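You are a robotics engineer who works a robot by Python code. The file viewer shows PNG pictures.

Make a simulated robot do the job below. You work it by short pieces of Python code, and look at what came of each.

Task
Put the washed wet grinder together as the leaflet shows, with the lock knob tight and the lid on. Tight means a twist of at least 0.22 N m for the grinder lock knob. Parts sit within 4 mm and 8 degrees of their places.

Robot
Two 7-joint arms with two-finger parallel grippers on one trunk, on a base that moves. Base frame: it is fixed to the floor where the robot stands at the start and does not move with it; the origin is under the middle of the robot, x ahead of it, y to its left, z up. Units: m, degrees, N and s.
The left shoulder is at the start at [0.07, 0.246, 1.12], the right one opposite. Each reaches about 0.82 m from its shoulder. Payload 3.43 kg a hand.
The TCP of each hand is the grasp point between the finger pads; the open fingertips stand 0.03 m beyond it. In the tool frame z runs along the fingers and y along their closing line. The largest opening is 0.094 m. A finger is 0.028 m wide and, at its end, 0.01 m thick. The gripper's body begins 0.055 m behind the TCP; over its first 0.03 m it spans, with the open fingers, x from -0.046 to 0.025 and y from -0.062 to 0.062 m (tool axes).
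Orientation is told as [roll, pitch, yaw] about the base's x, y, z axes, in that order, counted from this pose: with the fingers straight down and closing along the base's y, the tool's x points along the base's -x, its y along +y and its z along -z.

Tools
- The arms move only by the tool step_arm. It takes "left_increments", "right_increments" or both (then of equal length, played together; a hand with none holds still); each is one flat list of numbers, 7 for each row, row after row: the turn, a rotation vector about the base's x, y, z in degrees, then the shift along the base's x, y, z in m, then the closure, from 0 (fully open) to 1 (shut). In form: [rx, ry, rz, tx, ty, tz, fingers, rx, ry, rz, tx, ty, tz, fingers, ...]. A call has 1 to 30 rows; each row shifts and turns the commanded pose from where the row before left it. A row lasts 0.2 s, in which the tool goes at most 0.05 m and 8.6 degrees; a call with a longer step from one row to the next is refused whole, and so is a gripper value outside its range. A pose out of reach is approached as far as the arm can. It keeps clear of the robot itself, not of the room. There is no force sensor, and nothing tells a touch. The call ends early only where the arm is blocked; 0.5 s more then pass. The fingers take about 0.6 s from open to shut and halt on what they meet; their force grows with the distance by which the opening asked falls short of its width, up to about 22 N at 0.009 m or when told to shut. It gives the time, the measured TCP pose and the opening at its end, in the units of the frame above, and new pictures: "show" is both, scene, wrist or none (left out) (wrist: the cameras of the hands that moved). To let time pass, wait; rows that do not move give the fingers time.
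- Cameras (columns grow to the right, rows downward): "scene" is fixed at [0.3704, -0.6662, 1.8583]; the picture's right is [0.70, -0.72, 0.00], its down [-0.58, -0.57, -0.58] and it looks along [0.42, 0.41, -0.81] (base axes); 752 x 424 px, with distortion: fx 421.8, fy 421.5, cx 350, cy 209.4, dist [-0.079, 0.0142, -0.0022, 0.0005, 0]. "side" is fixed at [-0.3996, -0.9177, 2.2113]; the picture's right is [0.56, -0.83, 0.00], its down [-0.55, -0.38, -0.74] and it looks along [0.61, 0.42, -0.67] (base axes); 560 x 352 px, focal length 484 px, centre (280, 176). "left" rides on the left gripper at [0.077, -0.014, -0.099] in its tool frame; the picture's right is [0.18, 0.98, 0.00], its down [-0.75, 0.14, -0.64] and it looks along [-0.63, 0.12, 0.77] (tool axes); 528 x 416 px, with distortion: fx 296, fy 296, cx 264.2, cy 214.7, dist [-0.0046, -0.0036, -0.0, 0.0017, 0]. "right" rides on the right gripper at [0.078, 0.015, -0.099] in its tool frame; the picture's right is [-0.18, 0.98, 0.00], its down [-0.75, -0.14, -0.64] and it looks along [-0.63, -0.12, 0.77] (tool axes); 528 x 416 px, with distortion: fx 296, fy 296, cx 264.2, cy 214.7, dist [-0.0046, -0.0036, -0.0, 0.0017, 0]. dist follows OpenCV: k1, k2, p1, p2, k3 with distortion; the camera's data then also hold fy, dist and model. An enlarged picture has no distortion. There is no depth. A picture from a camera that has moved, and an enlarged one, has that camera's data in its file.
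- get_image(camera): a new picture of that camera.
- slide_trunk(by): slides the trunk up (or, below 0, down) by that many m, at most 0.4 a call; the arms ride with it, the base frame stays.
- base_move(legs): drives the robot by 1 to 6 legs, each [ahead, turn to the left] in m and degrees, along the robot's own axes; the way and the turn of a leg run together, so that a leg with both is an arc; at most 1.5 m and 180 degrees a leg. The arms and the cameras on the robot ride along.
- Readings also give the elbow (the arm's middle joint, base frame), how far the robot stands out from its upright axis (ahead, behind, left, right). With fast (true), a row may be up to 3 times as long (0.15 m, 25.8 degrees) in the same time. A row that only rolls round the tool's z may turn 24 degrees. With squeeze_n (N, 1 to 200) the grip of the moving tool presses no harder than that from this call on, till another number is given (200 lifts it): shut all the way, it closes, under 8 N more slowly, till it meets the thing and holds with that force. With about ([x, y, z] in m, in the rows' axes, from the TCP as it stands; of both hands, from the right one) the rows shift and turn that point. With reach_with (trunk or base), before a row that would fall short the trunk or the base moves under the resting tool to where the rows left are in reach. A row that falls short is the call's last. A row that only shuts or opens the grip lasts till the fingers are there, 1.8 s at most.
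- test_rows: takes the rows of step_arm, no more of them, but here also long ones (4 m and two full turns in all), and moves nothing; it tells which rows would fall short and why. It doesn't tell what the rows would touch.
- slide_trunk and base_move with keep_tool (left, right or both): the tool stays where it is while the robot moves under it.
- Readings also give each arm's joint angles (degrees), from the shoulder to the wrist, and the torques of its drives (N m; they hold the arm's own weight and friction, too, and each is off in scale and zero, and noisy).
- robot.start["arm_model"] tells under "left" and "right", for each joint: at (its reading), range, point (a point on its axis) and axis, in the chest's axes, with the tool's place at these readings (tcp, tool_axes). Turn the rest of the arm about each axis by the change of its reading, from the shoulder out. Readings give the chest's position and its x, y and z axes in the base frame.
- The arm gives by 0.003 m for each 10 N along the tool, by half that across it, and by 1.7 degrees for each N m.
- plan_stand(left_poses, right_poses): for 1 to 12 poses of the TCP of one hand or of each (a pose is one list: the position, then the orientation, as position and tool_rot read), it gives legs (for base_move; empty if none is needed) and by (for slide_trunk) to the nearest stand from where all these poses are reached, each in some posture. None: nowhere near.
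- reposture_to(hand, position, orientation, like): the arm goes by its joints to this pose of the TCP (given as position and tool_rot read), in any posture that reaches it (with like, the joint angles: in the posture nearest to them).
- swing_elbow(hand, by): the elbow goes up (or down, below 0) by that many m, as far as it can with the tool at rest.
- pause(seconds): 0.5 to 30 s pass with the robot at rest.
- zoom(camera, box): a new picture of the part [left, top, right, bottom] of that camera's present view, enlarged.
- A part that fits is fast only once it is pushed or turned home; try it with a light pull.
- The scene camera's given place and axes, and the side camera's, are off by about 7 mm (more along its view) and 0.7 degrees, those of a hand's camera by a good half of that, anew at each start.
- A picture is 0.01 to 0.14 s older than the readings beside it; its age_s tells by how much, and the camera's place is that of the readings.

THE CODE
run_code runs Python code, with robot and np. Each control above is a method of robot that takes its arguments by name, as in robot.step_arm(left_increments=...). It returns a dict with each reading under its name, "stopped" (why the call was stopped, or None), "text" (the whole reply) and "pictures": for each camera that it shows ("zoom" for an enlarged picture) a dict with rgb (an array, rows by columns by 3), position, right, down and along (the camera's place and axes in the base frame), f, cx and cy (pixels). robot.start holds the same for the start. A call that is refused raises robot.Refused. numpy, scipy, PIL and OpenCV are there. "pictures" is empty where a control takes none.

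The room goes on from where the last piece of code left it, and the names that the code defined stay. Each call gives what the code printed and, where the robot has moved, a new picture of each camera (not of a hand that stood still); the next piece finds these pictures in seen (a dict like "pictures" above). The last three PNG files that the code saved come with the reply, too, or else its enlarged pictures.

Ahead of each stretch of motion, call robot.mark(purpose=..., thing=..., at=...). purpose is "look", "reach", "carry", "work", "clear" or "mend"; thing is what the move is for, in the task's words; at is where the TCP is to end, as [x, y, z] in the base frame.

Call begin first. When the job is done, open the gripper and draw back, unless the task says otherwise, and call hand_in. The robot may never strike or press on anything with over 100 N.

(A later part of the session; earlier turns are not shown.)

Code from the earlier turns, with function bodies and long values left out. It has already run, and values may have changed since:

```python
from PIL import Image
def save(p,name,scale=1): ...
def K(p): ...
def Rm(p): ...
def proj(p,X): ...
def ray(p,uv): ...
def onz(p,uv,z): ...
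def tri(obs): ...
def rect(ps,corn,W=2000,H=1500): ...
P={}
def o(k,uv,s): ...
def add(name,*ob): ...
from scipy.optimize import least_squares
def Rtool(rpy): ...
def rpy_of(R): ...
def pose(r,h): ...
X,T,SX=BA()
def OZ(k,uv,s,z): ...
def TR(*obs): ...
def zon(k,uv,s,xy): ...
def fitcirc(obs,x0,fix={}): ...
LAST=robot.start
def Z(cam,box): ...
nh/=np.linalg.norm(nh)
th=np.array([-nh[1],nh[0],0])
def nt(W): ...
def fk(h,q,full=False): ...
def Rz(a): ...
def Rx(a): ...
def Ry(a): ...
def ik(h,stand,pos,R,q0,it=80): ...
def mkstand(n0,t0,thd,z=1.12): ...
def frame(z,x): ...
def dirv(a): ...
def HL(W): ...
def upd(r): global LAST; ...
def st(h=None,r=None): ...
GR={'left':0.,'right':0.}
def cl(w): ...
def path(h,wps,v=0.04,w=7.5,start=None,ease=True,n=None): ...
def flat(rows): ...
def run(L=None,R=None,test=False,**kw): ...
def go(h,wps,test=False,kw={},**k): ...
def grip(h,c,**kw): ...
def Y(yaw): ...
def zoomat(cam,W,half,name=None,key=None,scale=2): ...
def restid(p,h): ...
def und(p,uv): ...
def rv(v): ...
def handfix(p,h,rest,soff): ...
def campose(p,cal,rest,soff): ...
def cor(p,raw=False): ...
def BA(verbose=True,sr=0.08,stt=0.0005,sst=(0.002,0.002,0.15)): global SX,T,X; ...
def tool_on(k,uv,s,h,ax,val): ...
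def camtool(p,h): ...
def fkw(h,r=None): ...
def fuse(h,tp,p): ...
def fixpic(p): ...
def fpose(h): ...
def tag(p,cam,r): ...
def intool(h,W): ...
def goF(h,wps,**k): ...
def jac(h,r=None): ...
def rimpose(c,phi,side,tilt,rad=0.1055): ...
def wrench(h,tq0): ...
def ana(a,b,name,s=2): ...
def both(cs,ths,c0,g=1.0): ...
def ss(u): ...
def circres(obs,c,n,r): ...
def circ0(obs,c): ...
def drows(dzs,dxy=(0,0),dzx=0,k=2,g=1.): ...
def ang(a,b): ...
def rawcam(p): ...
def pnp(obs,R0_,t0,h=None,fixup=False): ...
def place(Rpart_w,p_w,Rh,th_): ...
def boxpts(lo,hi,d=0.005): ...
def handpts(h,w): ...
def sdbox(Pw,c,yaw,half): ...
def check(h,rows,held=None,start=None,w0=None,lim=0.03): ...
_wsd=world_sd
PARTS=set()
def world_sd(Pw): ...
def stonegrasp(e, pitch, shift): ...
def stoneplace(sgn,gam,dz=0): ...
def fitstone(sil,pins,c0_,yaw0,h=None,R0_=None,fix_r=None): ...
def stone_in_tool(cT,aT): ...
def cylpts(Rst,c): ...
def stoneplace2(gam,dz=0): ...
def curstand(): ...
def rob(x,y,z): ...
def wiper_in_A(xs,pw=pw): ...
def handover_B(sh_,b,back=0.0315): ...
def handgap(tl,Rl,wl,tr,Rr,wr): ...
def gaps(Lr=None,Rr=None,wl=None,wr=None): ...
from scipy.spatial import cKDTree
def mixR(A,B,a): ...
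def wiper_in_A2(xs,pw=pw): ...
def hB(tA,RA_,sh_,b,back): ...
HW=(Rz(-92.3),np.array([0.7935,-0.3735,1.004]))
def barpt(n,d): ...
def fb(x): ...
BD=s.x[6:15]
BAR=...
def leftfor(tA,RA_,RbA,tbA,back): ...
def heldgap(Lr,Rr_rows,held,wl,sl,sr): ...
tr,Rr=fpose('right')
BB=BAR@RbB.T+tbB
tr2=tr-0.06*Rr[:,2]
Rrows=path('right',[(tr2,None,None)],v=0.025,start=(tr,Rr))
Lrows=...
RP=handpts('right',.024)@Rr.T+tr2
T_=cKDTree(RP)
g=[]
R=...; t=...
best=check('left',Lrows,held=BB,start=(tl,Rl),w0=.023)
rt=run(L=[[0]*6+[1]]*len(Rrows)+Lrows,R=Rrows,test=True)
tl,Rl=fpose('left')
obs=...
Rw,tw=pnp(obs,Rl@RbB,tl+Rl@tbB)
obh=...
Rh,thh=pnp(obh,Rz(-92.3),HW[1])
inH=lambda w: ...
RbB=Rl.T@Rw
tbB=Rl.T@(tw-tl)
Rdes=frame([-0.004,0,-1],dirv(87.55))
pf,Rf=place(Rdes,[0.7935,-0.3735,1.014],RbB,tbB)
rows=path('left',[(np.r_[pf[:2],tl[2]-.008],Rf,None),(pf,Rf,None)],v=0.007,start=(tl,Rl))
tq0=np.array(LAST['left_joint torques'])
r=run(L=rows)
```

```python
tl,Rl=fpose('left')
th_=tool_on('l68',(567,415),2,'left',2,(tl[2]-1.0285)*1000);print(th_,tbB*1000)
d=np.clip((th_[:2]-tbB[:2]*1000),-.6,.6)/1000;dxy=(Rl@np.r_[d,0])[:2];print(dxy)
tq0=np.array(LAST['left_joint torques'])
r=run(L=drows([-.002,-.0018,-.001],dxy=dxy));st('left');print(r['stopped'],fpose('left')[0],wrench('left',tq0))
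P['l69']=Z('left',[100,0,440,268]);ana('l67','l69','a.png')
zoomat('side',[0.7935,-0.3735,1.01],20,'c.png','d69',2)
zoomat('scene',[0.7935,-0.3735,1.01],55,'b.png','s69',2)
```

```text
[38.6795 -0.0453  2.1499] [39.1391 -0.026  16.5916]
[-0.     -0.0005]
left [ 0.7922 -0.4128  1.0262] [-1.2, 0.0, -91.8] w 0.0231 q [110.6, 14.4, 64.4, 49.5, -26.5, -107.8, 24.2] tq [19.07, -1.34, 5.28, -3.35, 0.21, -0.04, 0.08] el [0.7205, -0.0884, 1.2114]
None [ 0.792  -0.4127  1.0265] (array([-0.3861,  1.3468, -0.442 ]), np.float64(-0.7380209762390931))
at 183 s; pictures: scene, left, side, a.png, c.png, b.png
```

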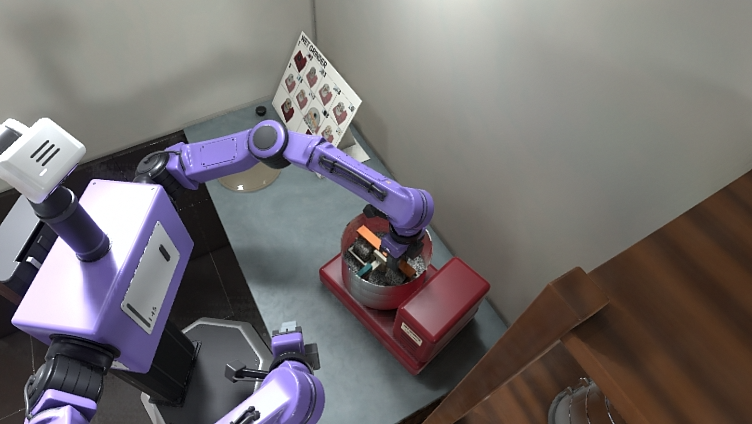

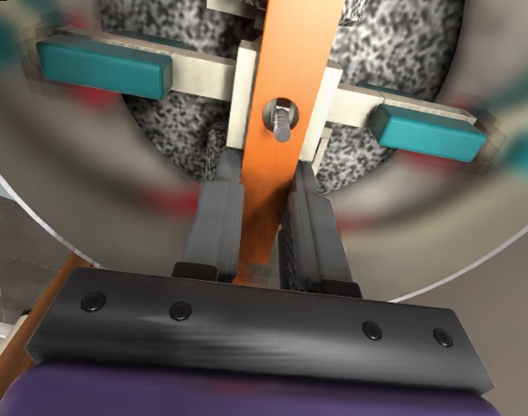

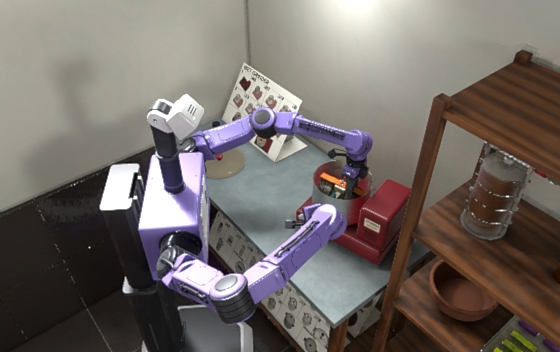

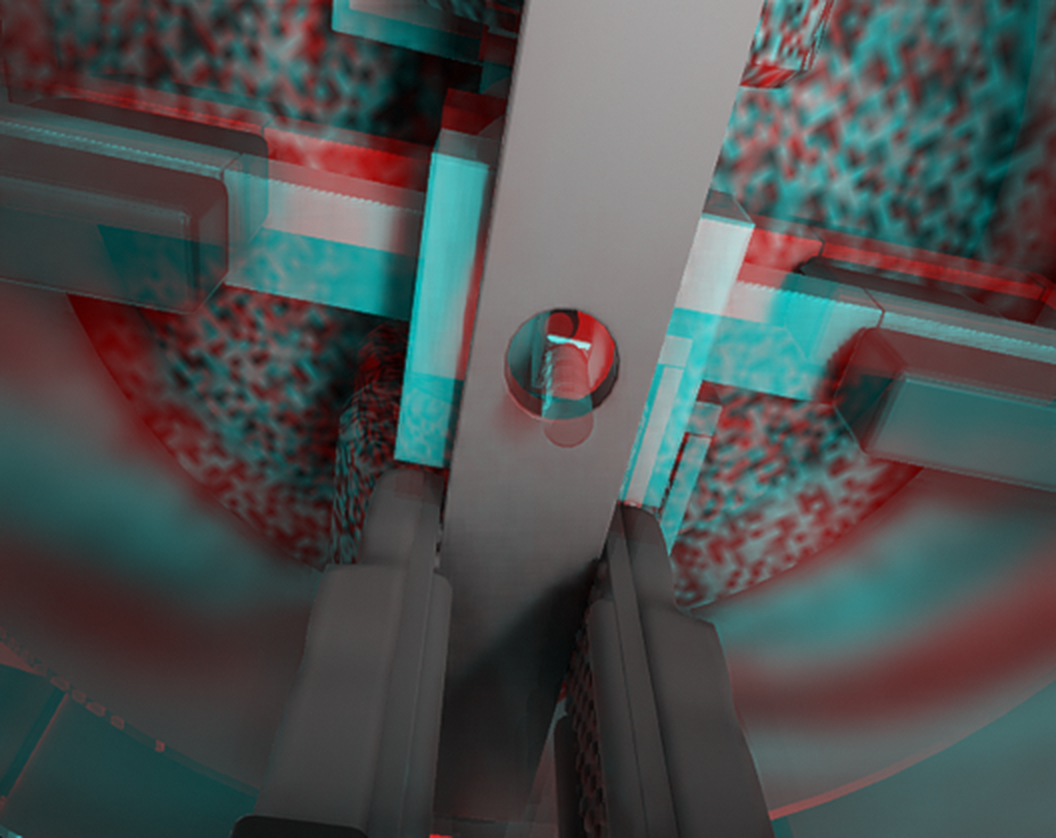

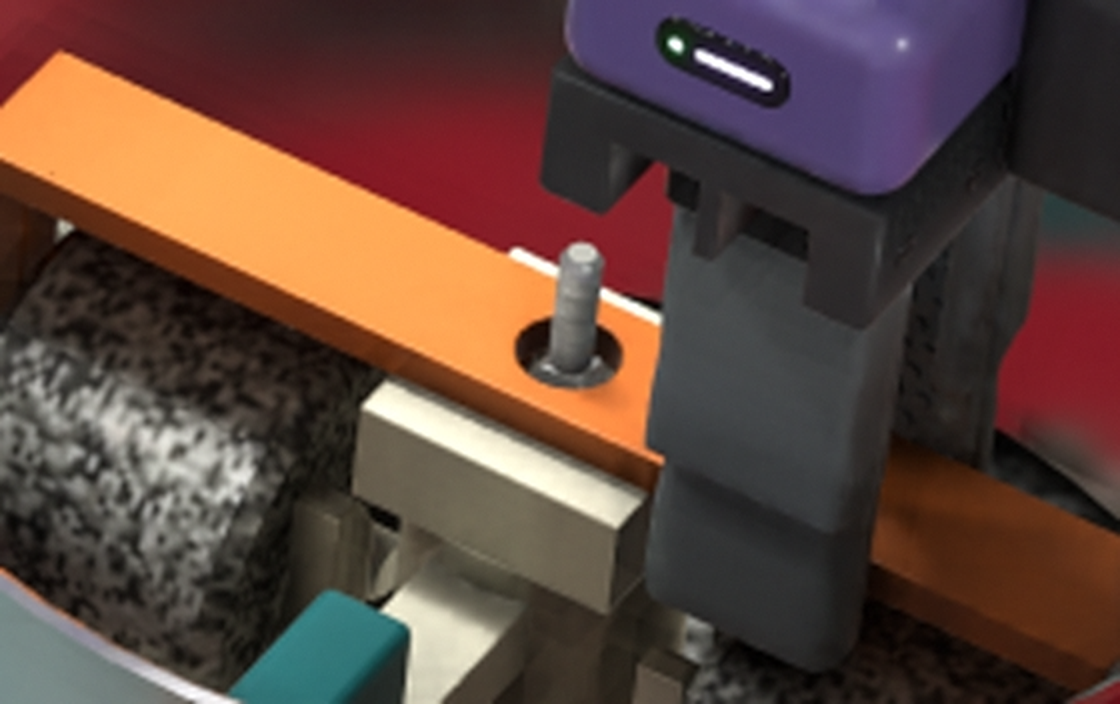

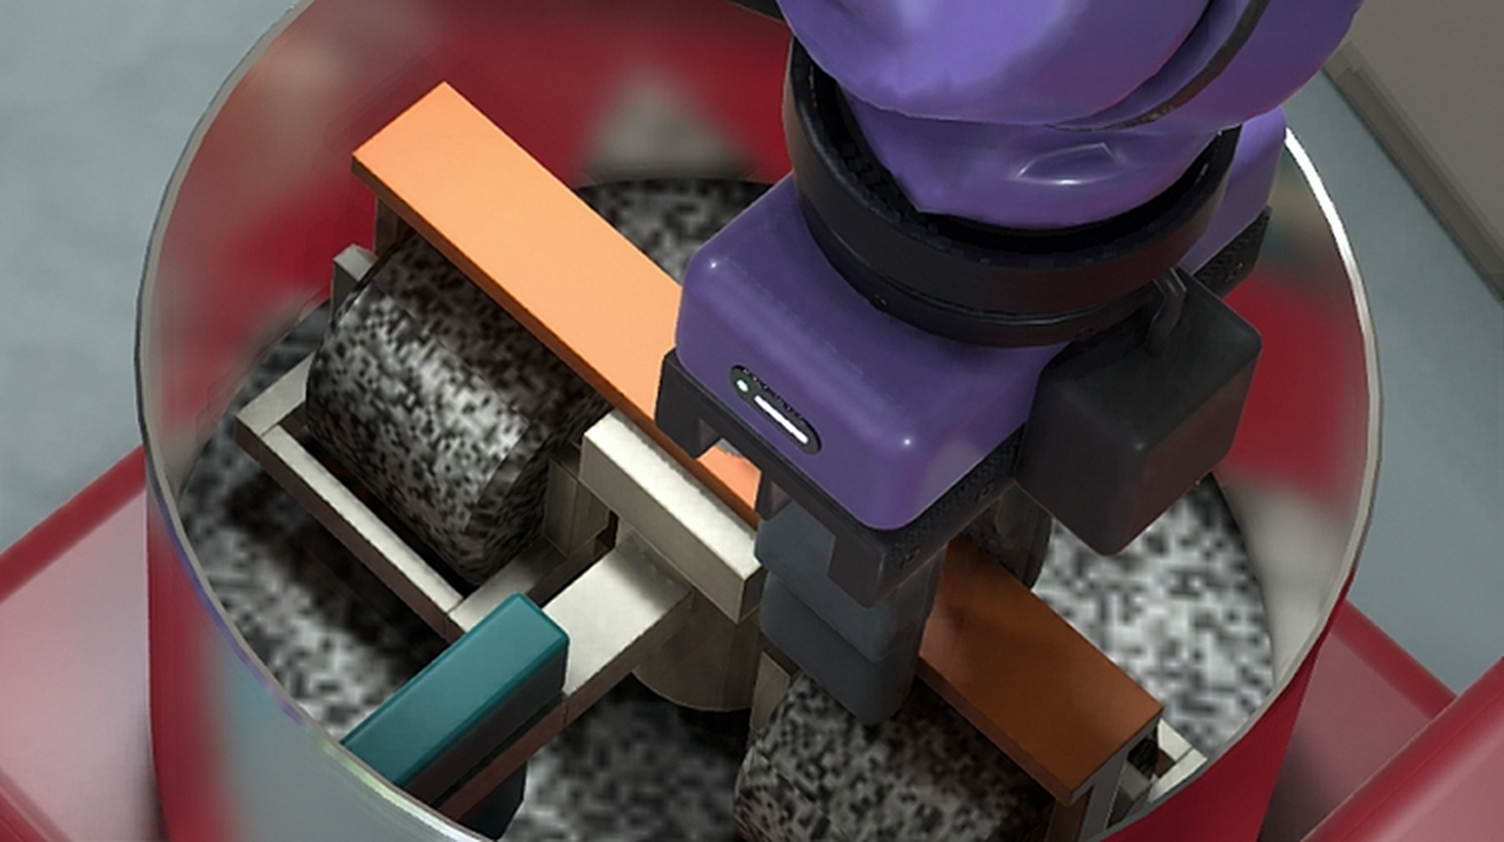

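```python
print(X['knobtop'])
zoomat('scene',X['knobtop'],16,'a.png','s70k',2)
zoomat('scene',X['knobtop']+[-.03,-.1,0],100,'b.png','s70w',2)
save(P['l16k'],'c.png',2)
```

```text
[0.9997 0.4113 0.8458]
at 183 s; pictures: a.png, b.png, c.png
```

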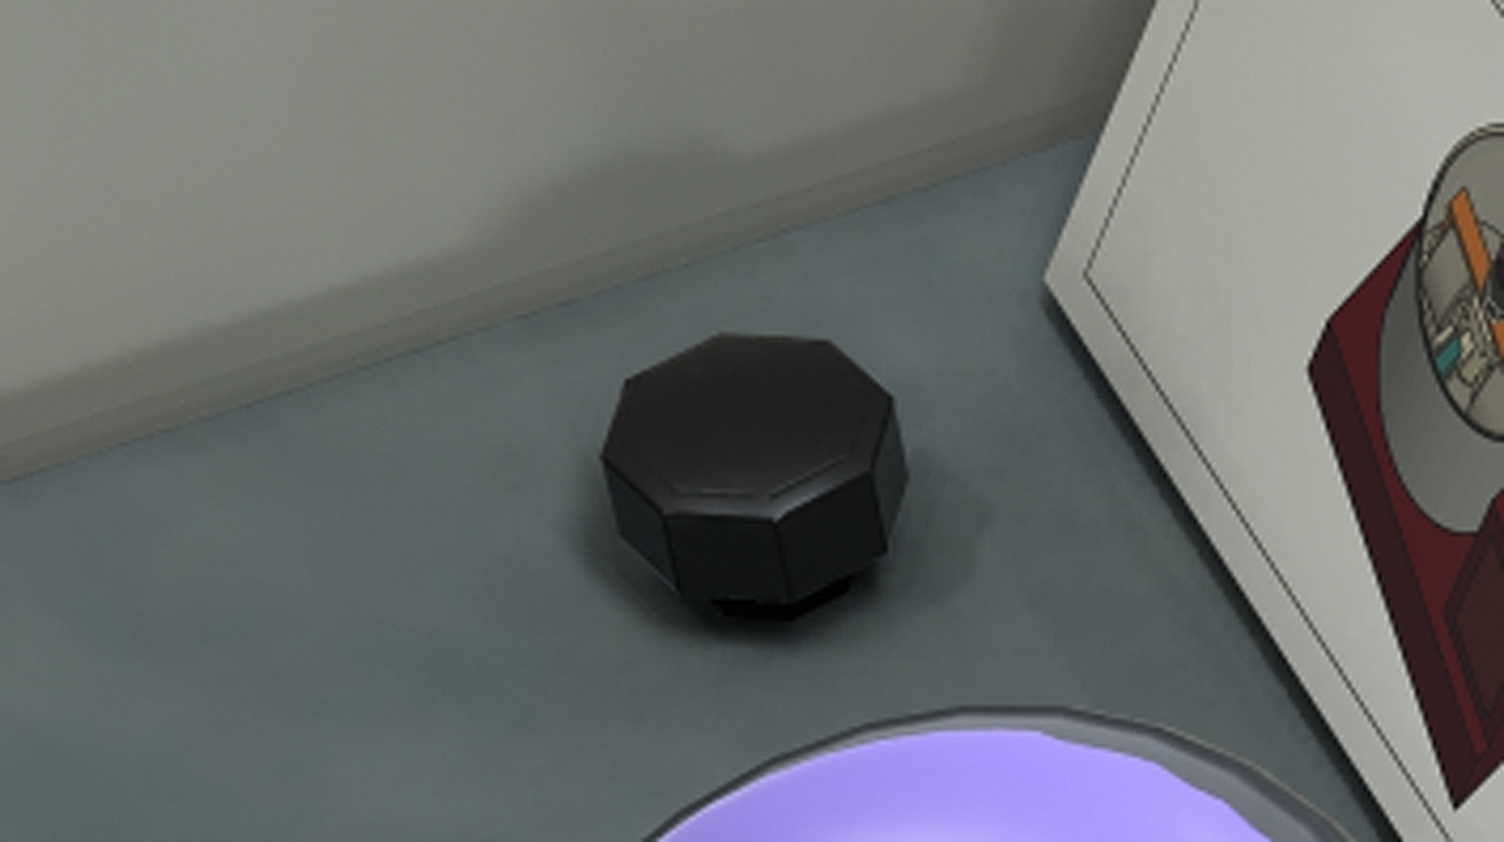

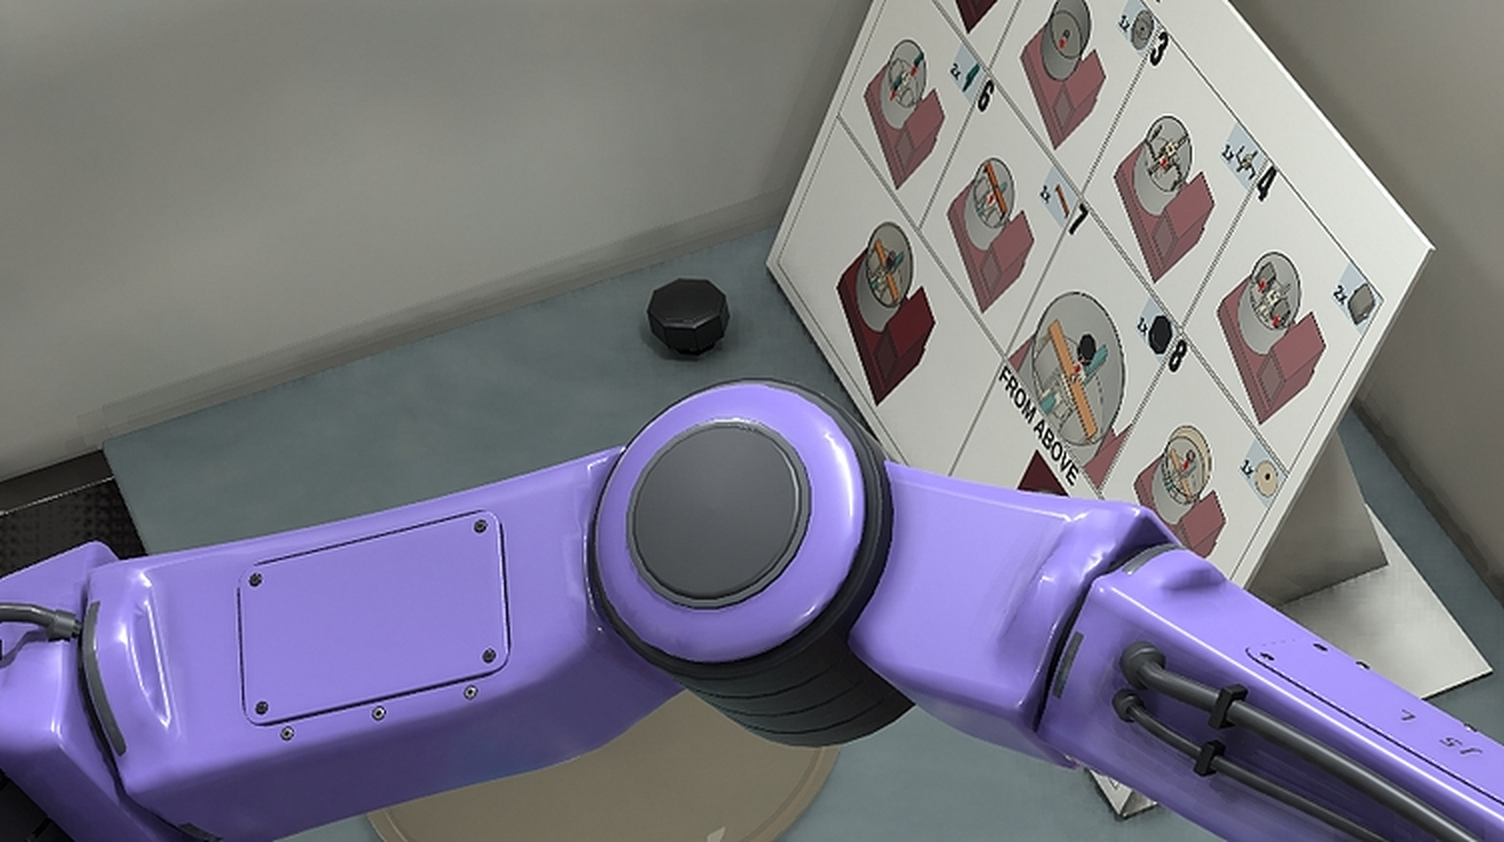

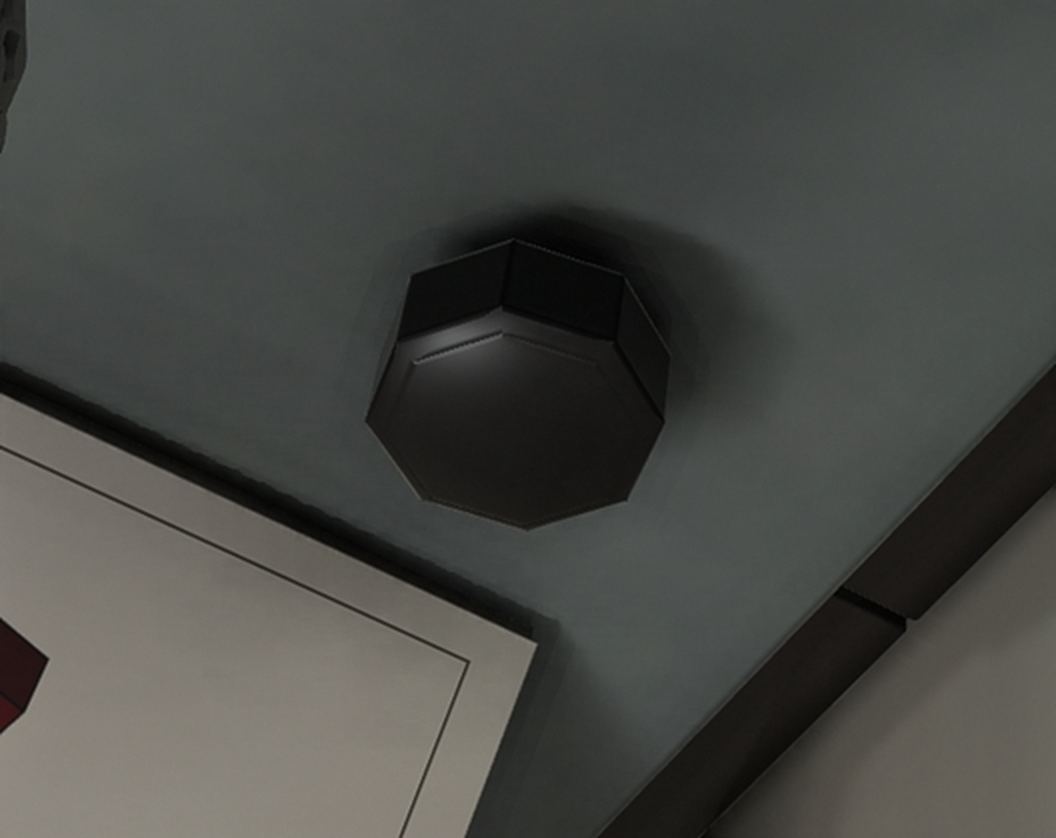

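```python
KO={'s70k':{'u':[(602,457),(665,516),(777,521),(872,474),(892,398),(829,341),(722,335),(626,380)],'l':[(679,593),(791,599),(885,551),(907,477),(621,536)],'b':[(720,615),(795,620),(849,591)]},
'l16k':{'u':[(502,306),(613,340),(665,420),(627,501),(528,530),(423,498),(366,419),(397,343)],'l':[(514,239),(625,276),(671,355),(412,275)]}}
def knobfit(KO,x0,show=True):
    def f(x):
        r=[]
        for k,dd in KO.items():
            q=cor(P[k])
            for ring,L in dd.items():
                rad,z={'u':(x[3],x[4]),'l':(x[3],x[5]),'b':(x[6],x[7])}[ring]
                a=x[2]+np.arange(8)*np.pi/4;W=np.c_[x[0]+rad*np.cos(a),x[1]+rad*np.sin(a),np.full(8,z)];U=proj(q,W)
                for uv in L:
                    e=U-o(k,uv,2)[1];i=np.argmin((e**2).sum(1));r+=list(e[i]/q['f']*np.linalg.norm(W[i]-q['position'])*1000)
        return np.r_[r,(x[7]-.820)*300,(x[6]-.012)*10]
    best=min((least_squares(f,np.r_[x0[:2],np.radians(ph),x0[2:]],x_scale=.001) for ph in(0,15,30)),key=lambda s:s.cost)
    x=best.x.copy();x[2]=np.degrees(x[2])%45;print(x.round(4),np.abs(best.fun).max().round(2));return x
kx=knobfit(KO,[1.0,.411,.019,.844,.830,.012,.820])
kc=np.r_[kx[:2],0];print('n,t',kc@nh,kc@th,'flats normal',(kx[2]+22.5)%45,'AF',2*kx[3]*np.cos(np.pi/8))
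for uv in[(1043,278),(1047,308)]: w=OZ('s70k',uv,2,.822);print('leaf corner',w,w@nh,w@th)
for uv in[(0,484),(1090,137)]: w=OZ('s70k',uv,2,.820);print('table edge',w,w@nh,w@th)
for uv in[(838,591),(600,836),(1055,367)]: w=OZ('l16k',uv,2,.820);print('table edge',w,w@nh,w@th)
```

```text
[ 1.0008  0.4124 17.3718  0.0198  0.8431  0.8294  0.0125  0.8195] 0.76
n,t 0.8318252907569196 0.692634984112343 flats normal 39.87180291280659 AF 0.03655562295271279
leaf corner [1.0619 0.4298 0.822 ] 0.8849329627371948 0.7275325894891975
leaf corner [1.0583 0.4245 0.822 ] 0.8830752399014983 0.7213779678222852
table edge [0.9351 0.4993 0.82  ] 0.7431949184212172 0.7559065106401008
table edge [1.087  0.4508 0.82  ] 0.9026404148094591 0.7550064114232318
table edge [1.0408 0.4688 0.82  ] 0.8530918285340461 0.7584295332147604
table edge [1.1074 0.4477 0.82  ] 0.9229977450986492 0.7582068677588233
table edge [0.9885 0.4853 0.82  ] 0.7983391747507401 0.7585344232967053
at 183 s; pictures: none, as the robot has not moved
```

```python
from PIL import ImageDraw
tl,Rl=fpose('left');wc=tl-0.19*Rl[:,2]
def overlay(p,curves,name,s=2):
    im=Image.fromarray(np.asarray(p['rgb']).astype(np.uint8)).resize((p['rgb'].shape[1]*s,p['rgb'].shape[0]*s),Image.LANCZOS);d=ImageDraw.Draw(im);q=cor(p)
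    for W,c in curves:
        U=(proj(q,W)+.5)*s-.5
        if len(U)==1: d.ellipse([U[0,0]-3,U[0,1]-3,U[0,0]+3,U[0,1]+3],outline=c)
        else: d.line([tuple(u) for u in U],fill=c,width=1)
    im.save(name)
a=np.linspace(0,2*np.pi,50)
circ=lambda c,r:np.c_[c[0]+r*np.cos(a),c[1]+r*np.sin(a),np.full(50,c[2])]
cv_=[(circ(wc,r),c) for r,c in((.05,'lime'),(.06,'yellow'),(.07,'red'))]+[(wc[None],'white')]
overlay(zoomat('scene',wc,75),cv_,'a.png');overlay(zoomat('side',wc,45),cv_,'b.png')
cn=nh*1.15+th*.765
cw=[(np.array([cn+[0,0,.82],cn+[0,0,1.6]]),'red'),(np.array([nh*0+th*.765,nh*.5+th*.765]),'lime')]
p=tag(robot.get_image(camera='side')['pictures']['side'],'side',LAST);overlay(p,cw,'c.png',3)
```

```text
at 183 s; pictures: a.png, b.png, c.png
```

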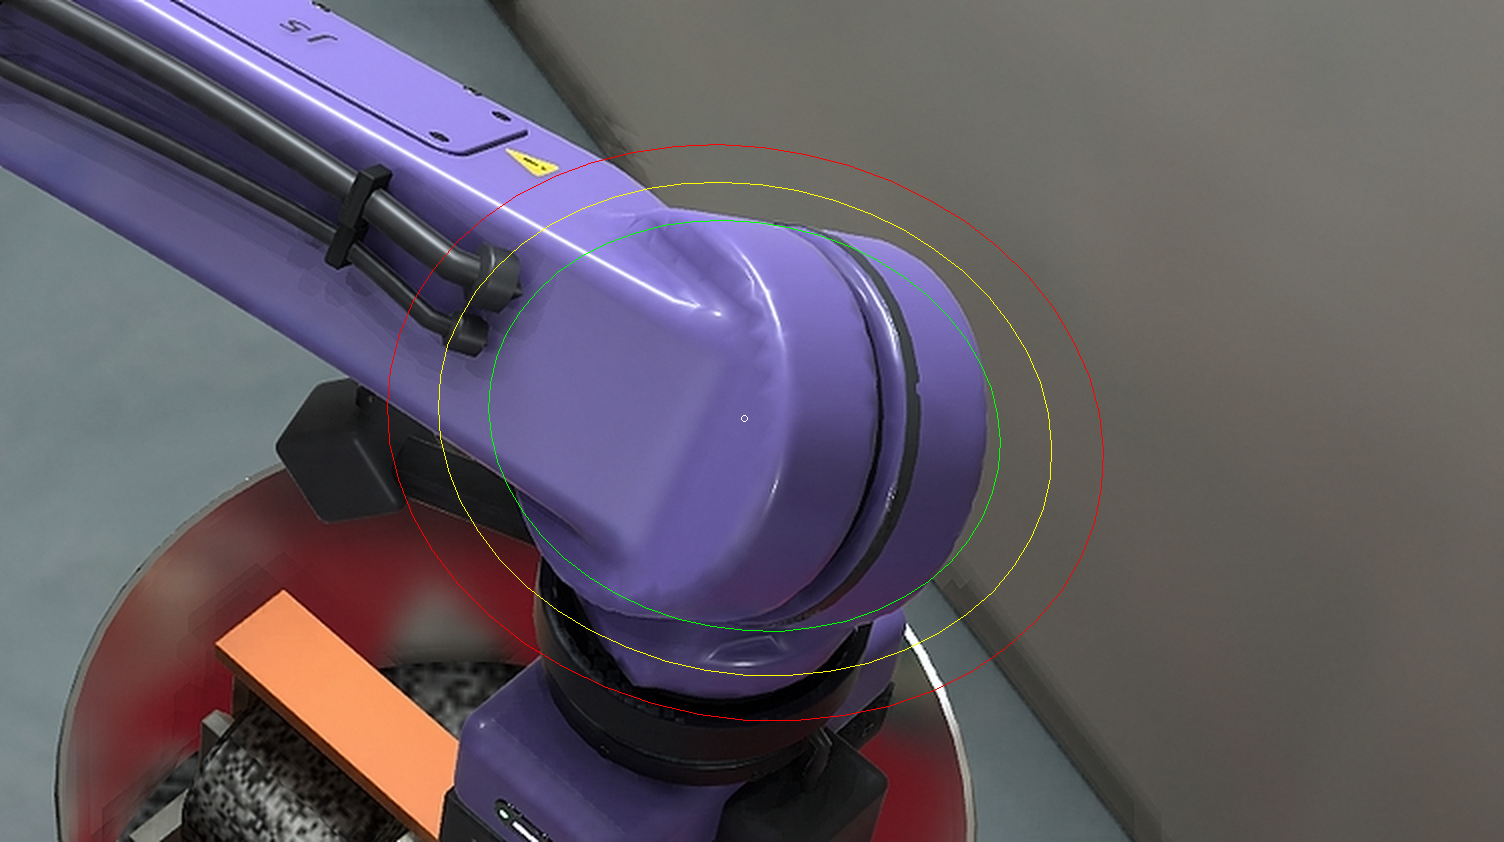

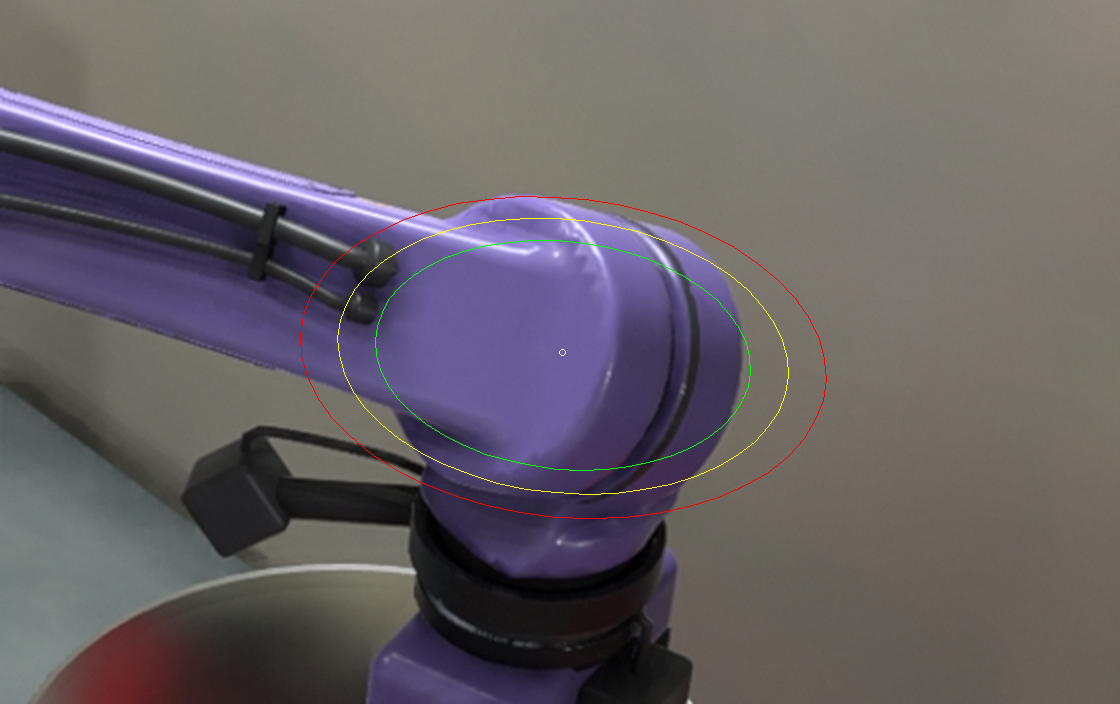

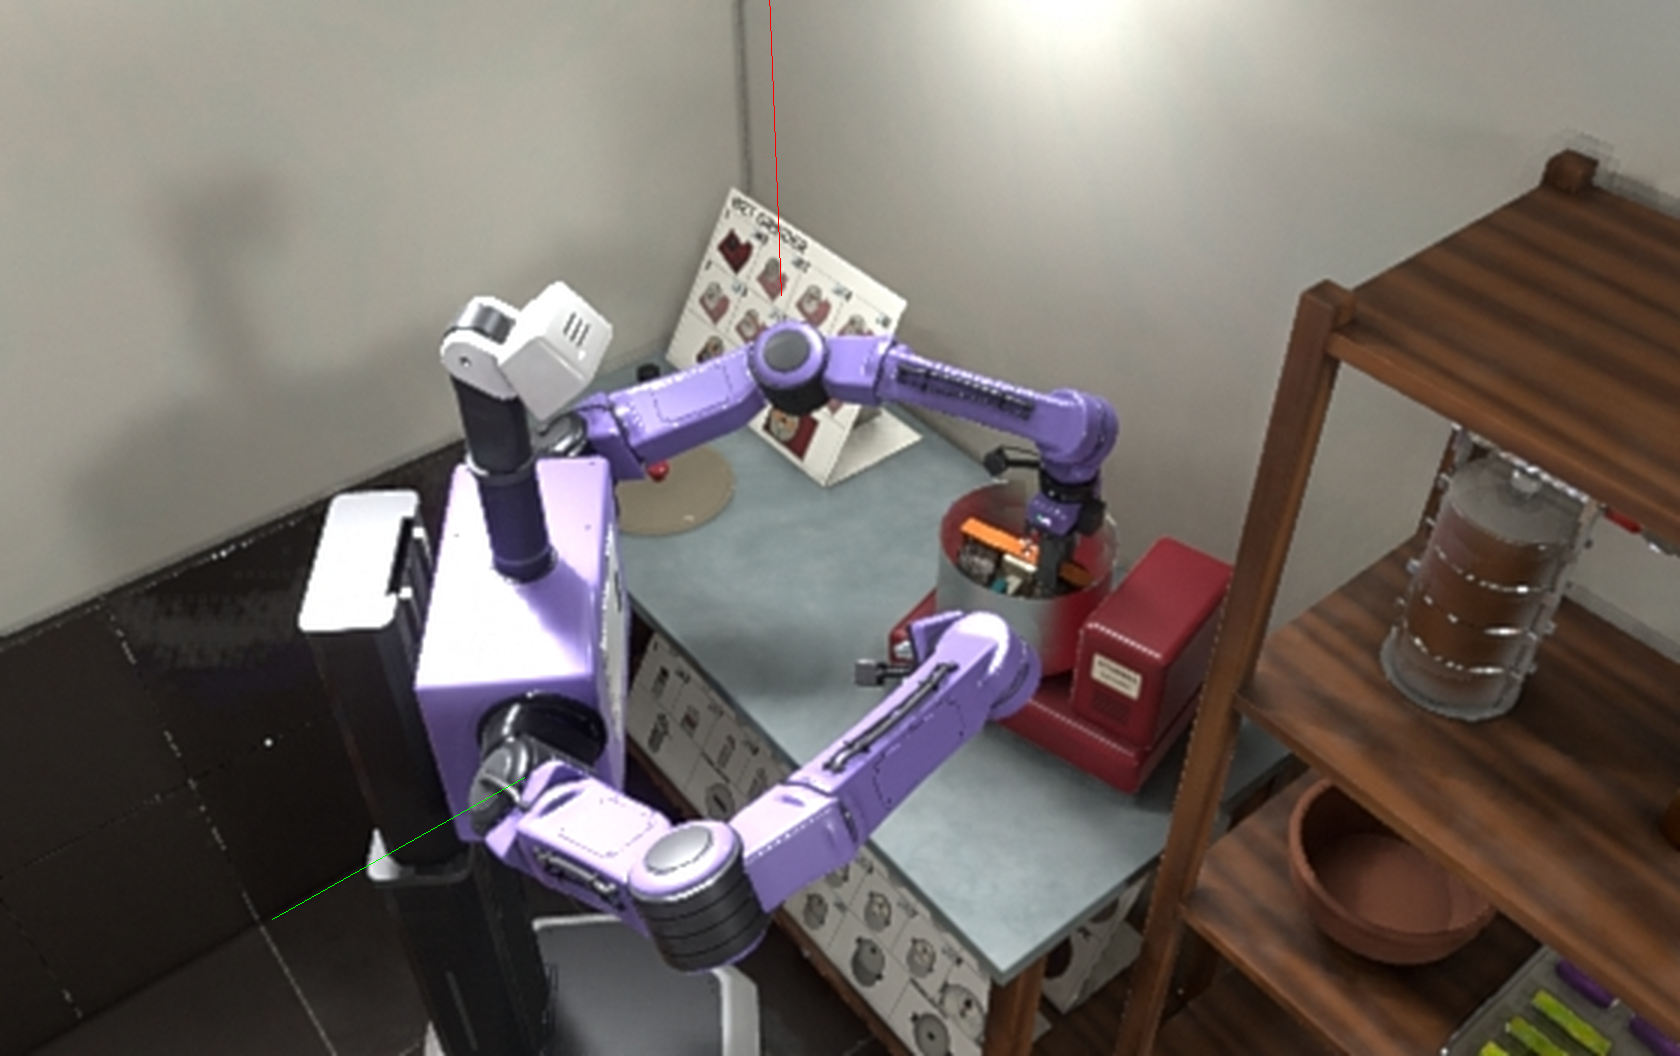

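```python
P['d70']=p
for uv in[(0,640),(460,440)]: w=OZ('d70',uv,3,0);print('wall foot',w,w@nh,w@th)
for uv in[(0,383),(365,260)]: w=OZ('s44',uv,2,0);print('wall foot',w,w@nh,w@th)
for uv in[(905,622),(1055,482),(700,836)]: w=OZ('l16k',uv,2,0);print('wall foot',w,w@nh,w@th)
for yaw in(-5.1,-50.1,39.9,-95.1):
    print(yaw,ik('left',curstand(),np.array([1.0008,.4124,.853]),Y(yaw),np.array([100,90,60,60,-20,-90,20.])))
for yaw in(-5.1,-50.1,39.9,-95.1):
    print(yaw,ik('left',curstand(),np.array([.7935,-.3735,1.045]),Y(yaw),np.array([115,15,55,55,-20,-100,60.])))
print([ (j['range']) for j in robot.start['arm_model']['left']['joints']] if 'joints' in robot.start['arm_model']['left'] else robot.start['arm_model']['left'])
```

```text
wall foot [0.3585 1.7529 0.    ] -0.181722684760794 1.7799348169067535
wall foot [1.3838 1.4326 0.    ] 0.8924818647746707 1.780653973398914
Traceback (most recent call last):
  File "code139", line 3, in <module>
    for uv in[(0,383),(365,260)]: w=OZ('s44',uv,2,0);print('wall foot',w,w@nh,w@th)
                                    ~~^^^^^^^^^^^^^^
  File "code13", line 5, in OZ
    def OZ(k,uv,s,z): p,u=o(k,uv,s);return onz(cor(p),u,z)[0]
                                               ~~~^^^
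  File "code23", line 33, in cor
    R,O=campose(p,CAL,{} if raw else REST,SOFF);q=dict(p);q['right'],q['down'],q['along']=R;q['position']=O;return q
        ~~~~~~~^^^^^^^^^^^^^^^^^^^^^^^^^^^^^^^^
  File "code23", line 28, in campose
    c=cal[p['cam']];R=rv(c[:3])@p['_R'];O=np.array(p['position'])+p['_R'].T@c[3:]
          ~^^^^^^^
KeyError: 'cam'
at 183 s; pictures: none, as the robot has not moved
```

```python
_wsd0=_wsd
def _wsd(Pw):
    d=_wsd0(Pw);d['wall']=1.78-Pw@th
    q=np.c_[np.linalg.norm(Pw[:,:2]-[.806,.231],axis=1)-.112,np.abs(Pw[:,2]-.826)-.008];d['lid']=np.linalg.norm(np.maximum(q,0),axis=1)+np.minimum(q.max(1),0)
    d['lidknob']=sdbox(Pw,[.806,.231,.845],0,(.016,.016,.018))
    return d
for yaw in(-5.1,-50.1,39.9,-95.1):
    print(yaw,ik('left',curstand(),np.array([1.0008,.4124,.853]),Y(yaw),np.array([100,90,60,60,-20,-90,20.])))
for yaw in(-5.1,-50.1,39.9,-95.1):
    print(yaw,ik('left',curstand(),np.array([.7935,-.3735,1.045]),Y(yaw),np.array([115,15,55,55,-20,-100,60.])))
print(robot.start['arm_model']['left'])
print([k for k in P if 'leaf' in k.lower() or 'lf' in k.lower()])
```

```text
-5.1 (array([ 89.1288, 112.0148,  73.7933,  53.7557, -52.3672, -91.3495,
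        13.8578]), np.float64(3.2736637429972866e-16), array([0.6817, 0.3371, 1.1154]))
-50.1 (array([ 91.2968, 112.2658,  73.3353,  53.776 , -53.6164, -92.3015,
       -30.614 ]), np.float64(2.949902666160525e-16), array([0.6808, 0.3376, 1.1121]))
39.9 (array([ 85.162 , 111.5974,  74.6953,  53.7453, -50.0948, -89.6604,
        57.8831]), np.float64(3.4307768365428856e-16), array([0.6834, 0.336 , 1.1214]))
-95.1 (array([ 92.9512, 112.4684,  73.0027,  53.7945, -54.5721, -93.0424,
       -75.2177]), np.float64(3.00087237723464e-16), array([0.6801, 0.338 , 1.1095]))
-5.1 (array([127.5792,  15.5332,  40.652 ,  64.5628, -12.4194, -94.2724,
       102.0369]), np.float64(3.492964764304749e-16), array([ 0.71  , -0.0511,  1.2779]))
-50.1 (array([122.7766,  19.9455,  51.3044,  64.556 , -20.4607, -99.5571,
        63.2285]), np.float64(4.306350882501437e-17), array([ 0.7283, -0.045 ,  1.2585]))
39.9 (array([135.0666,   2.1069,  17.1291,  64.5823,  10.984 , -86.2784,
       131.5953]), np.float64(7.193835069207896e-17), array([ 0.6566, -0.0755,  1.3074]))
-95.1 (array([ 120.6077,   21.4469,   55.7166,   64.5632,  -23.385 , -101.9309,
         20.6377]), np.float64(3.057660664574566e-16), array([ 0.7347, -0.0433,  1.2498]))
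{'at': [153.26, 13.12, 21.66, 62.35, 18.78, -117.78, 52.01], 'range': [[-66.0, 170.0], [-23.0, 147.0], [-147.0, 147.0], [2.0, 144.0], [-164.0, 164.0], [-164.0, 164.0], [-172.0, 172.0]], 'point': [[0.0699, 0.1771, 0.0001], [0.0699, 0.2463, 0.0001], [0.1079, 0.2661, 0.0756], [0.2224, 0.3014, 0.2417], [0.326, 0.2895, 0.28], [0.5471, 0.2411, 0.3027], [0.5471, 0.2411, 0.2477]], 'axis': [[0.0, -1.0, 0.0], [-0.8931, 0.0, 0.4498], [-0.438, -0.2271, -0.8698], [0.2347, 0.9051, -0.3545], [-0.972, 0.213, -0.0997], [-0.6827, -0.5329, 0.5], [-0.0004, 0.0001, 1.0]], 'slides': [False, False, False, False, False, False, False], 'tcp': [0.5471, 0.2411, 0.1127], 'tool_axes': [[-1.0, 0.0, -0.0004], [0.0, 1.0, -0.0001], [0.0004, -0.0001, -1.0]]}
['s_leaf0', 's_leaf1', 's_leaf2', 'd_leaf', 'l1_leaf']
at 183 s; pictures: none, as the robot has not moved
```

```python
PARTS.add('bar')
tl,Rl=fpose('left');c40=cl(.040);c54=cl(.054)
rows1=[[0,0,0,0,0,0,c40]]
GR['left']=c40
rows1+=path('left',[(tl+[0,0,.055],None,None)],v=0.025,start=(tl,Rl))
t1=tl+[0,0,.055]
Rk=Y(39.9);pk=np.array([1.0008,.4124,.854])
rows2=path('left',[([0.80,-0.33,1.105],mixR(Rl,Rk,.1),c54),([0.94,0.30,1.0],mixR(Rl,Rk,.93),c54),(pk+[-.004,-.002,.075],Rk,c54),(pk+[0,0,.04],Rk,c54)],v=0.046,w=7.5,start=(t1,Rl))
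GR['left']=1.0
print(len(rows1),len(rows2))
check('left',rows1,start=(tl,Rl),w0=.023);check('left',rows2+drows([-.04],g=c54),start=(t1,Rl))
run(L=rows1+rows2+drows([-.04],g=c54),test=True)
print([robot.get_image(camera='left')['left_joint torques'] for i in range(3)])
```

```text
5 22
left clearance mm: {'shaft': (24.7, 0), 'block': (4.9, 0), 'posts': (17.2, 0), 'arms': (21.9, 0), 'stones': (6.0, 0), 'wipers': (25.3, 0), 'bar': (1.9, 0)}
left clearance mm: {'drum': (25.4, 4), 'leaflet': (15.5, 22), 'table': (6.4, 22)}
28 rows: every row is in reach
Traceback (most recent call last):
  File "code141", line 13, in <module>
    print([robot.get_image(camera='left')['left_joint torques'] for i in range(3)])
           ~~~~~~~~~~~~~~~~~~~~~~~~~~~~~~^^^^^^^^^^^^^^^^^^^^^^
KeyError: 'left_joint torques'
at 183 s; pictures: scene, side
```

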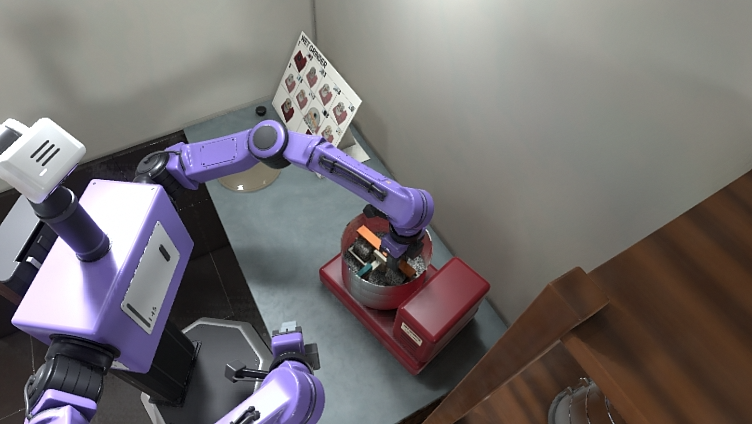

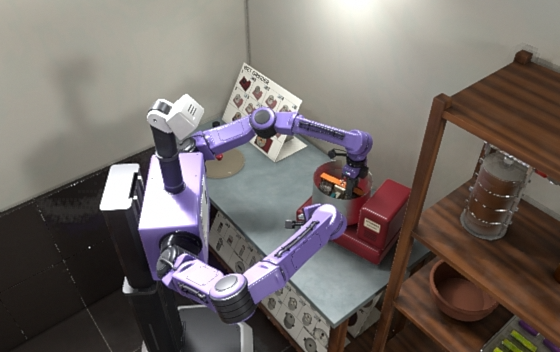

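```python
robot.mark(purpose='clear',thing='bar',at=[float(x) for x in t1])
r=run(L=rows1);st('left');print(r['stopped'])
P['l71']=Z('left',[100,0,440,268])
robot.mark(purpose='reach',thing='lock knob',at=[float(x) for x in pk])
tl,Rl=fpose('left')
rows2=path('left',[([0.80,-0.33,1.105],mixR(Rl,Rk,.1),c54),([0.94,0.30,1.0],mixR(Rl,Rk,.93),c54),(pk+[-.004,-.002,.075],Rk,c54),(pk+[0,0,.045],Rk,c54)],v=0.046,w=7.5,start=(tl,Rl))
r=run(L=rows2);st('left');print(r['stopped'])
P['l72']=Z('left',[170,60,370,218]);save(P['l72'],'a.png',2)
zoomat('scene',[0.7935,-0.3735,1.0],55,'b.png','s72',2)
zoomat('side',[0.7935,-0.3735,1.0],36,'c.png','d72',2)
```

```text
left [ 0.7929 -0.4134  1.0816] [-1.4, 0.5, -91.8] w 0.0401 q [113.0, 10.9, 67.0, 41.1, -20.2, -118.8, 26.9] tq [20.08, -1.38, 4.74, -3.66, 0.26, -0.09, 0.13] el [0.7069, -0.0978, 1.2241]
None
left [1.0016 0.4136 0.8994] [0.0, -0.2, 39.8] w 0.0546 q [121.5, 116.1, 78.8, 55.8, -71.0, -118.8, 71.1] tq [-0.83, -11.05, 6.47, 2.91, 0.14, 0.05, 0.05] el [0.6736, 0.3349, 1.0609]
None
at 190 s; pictures: scene, left, side, a.png, b.png, c.png
```

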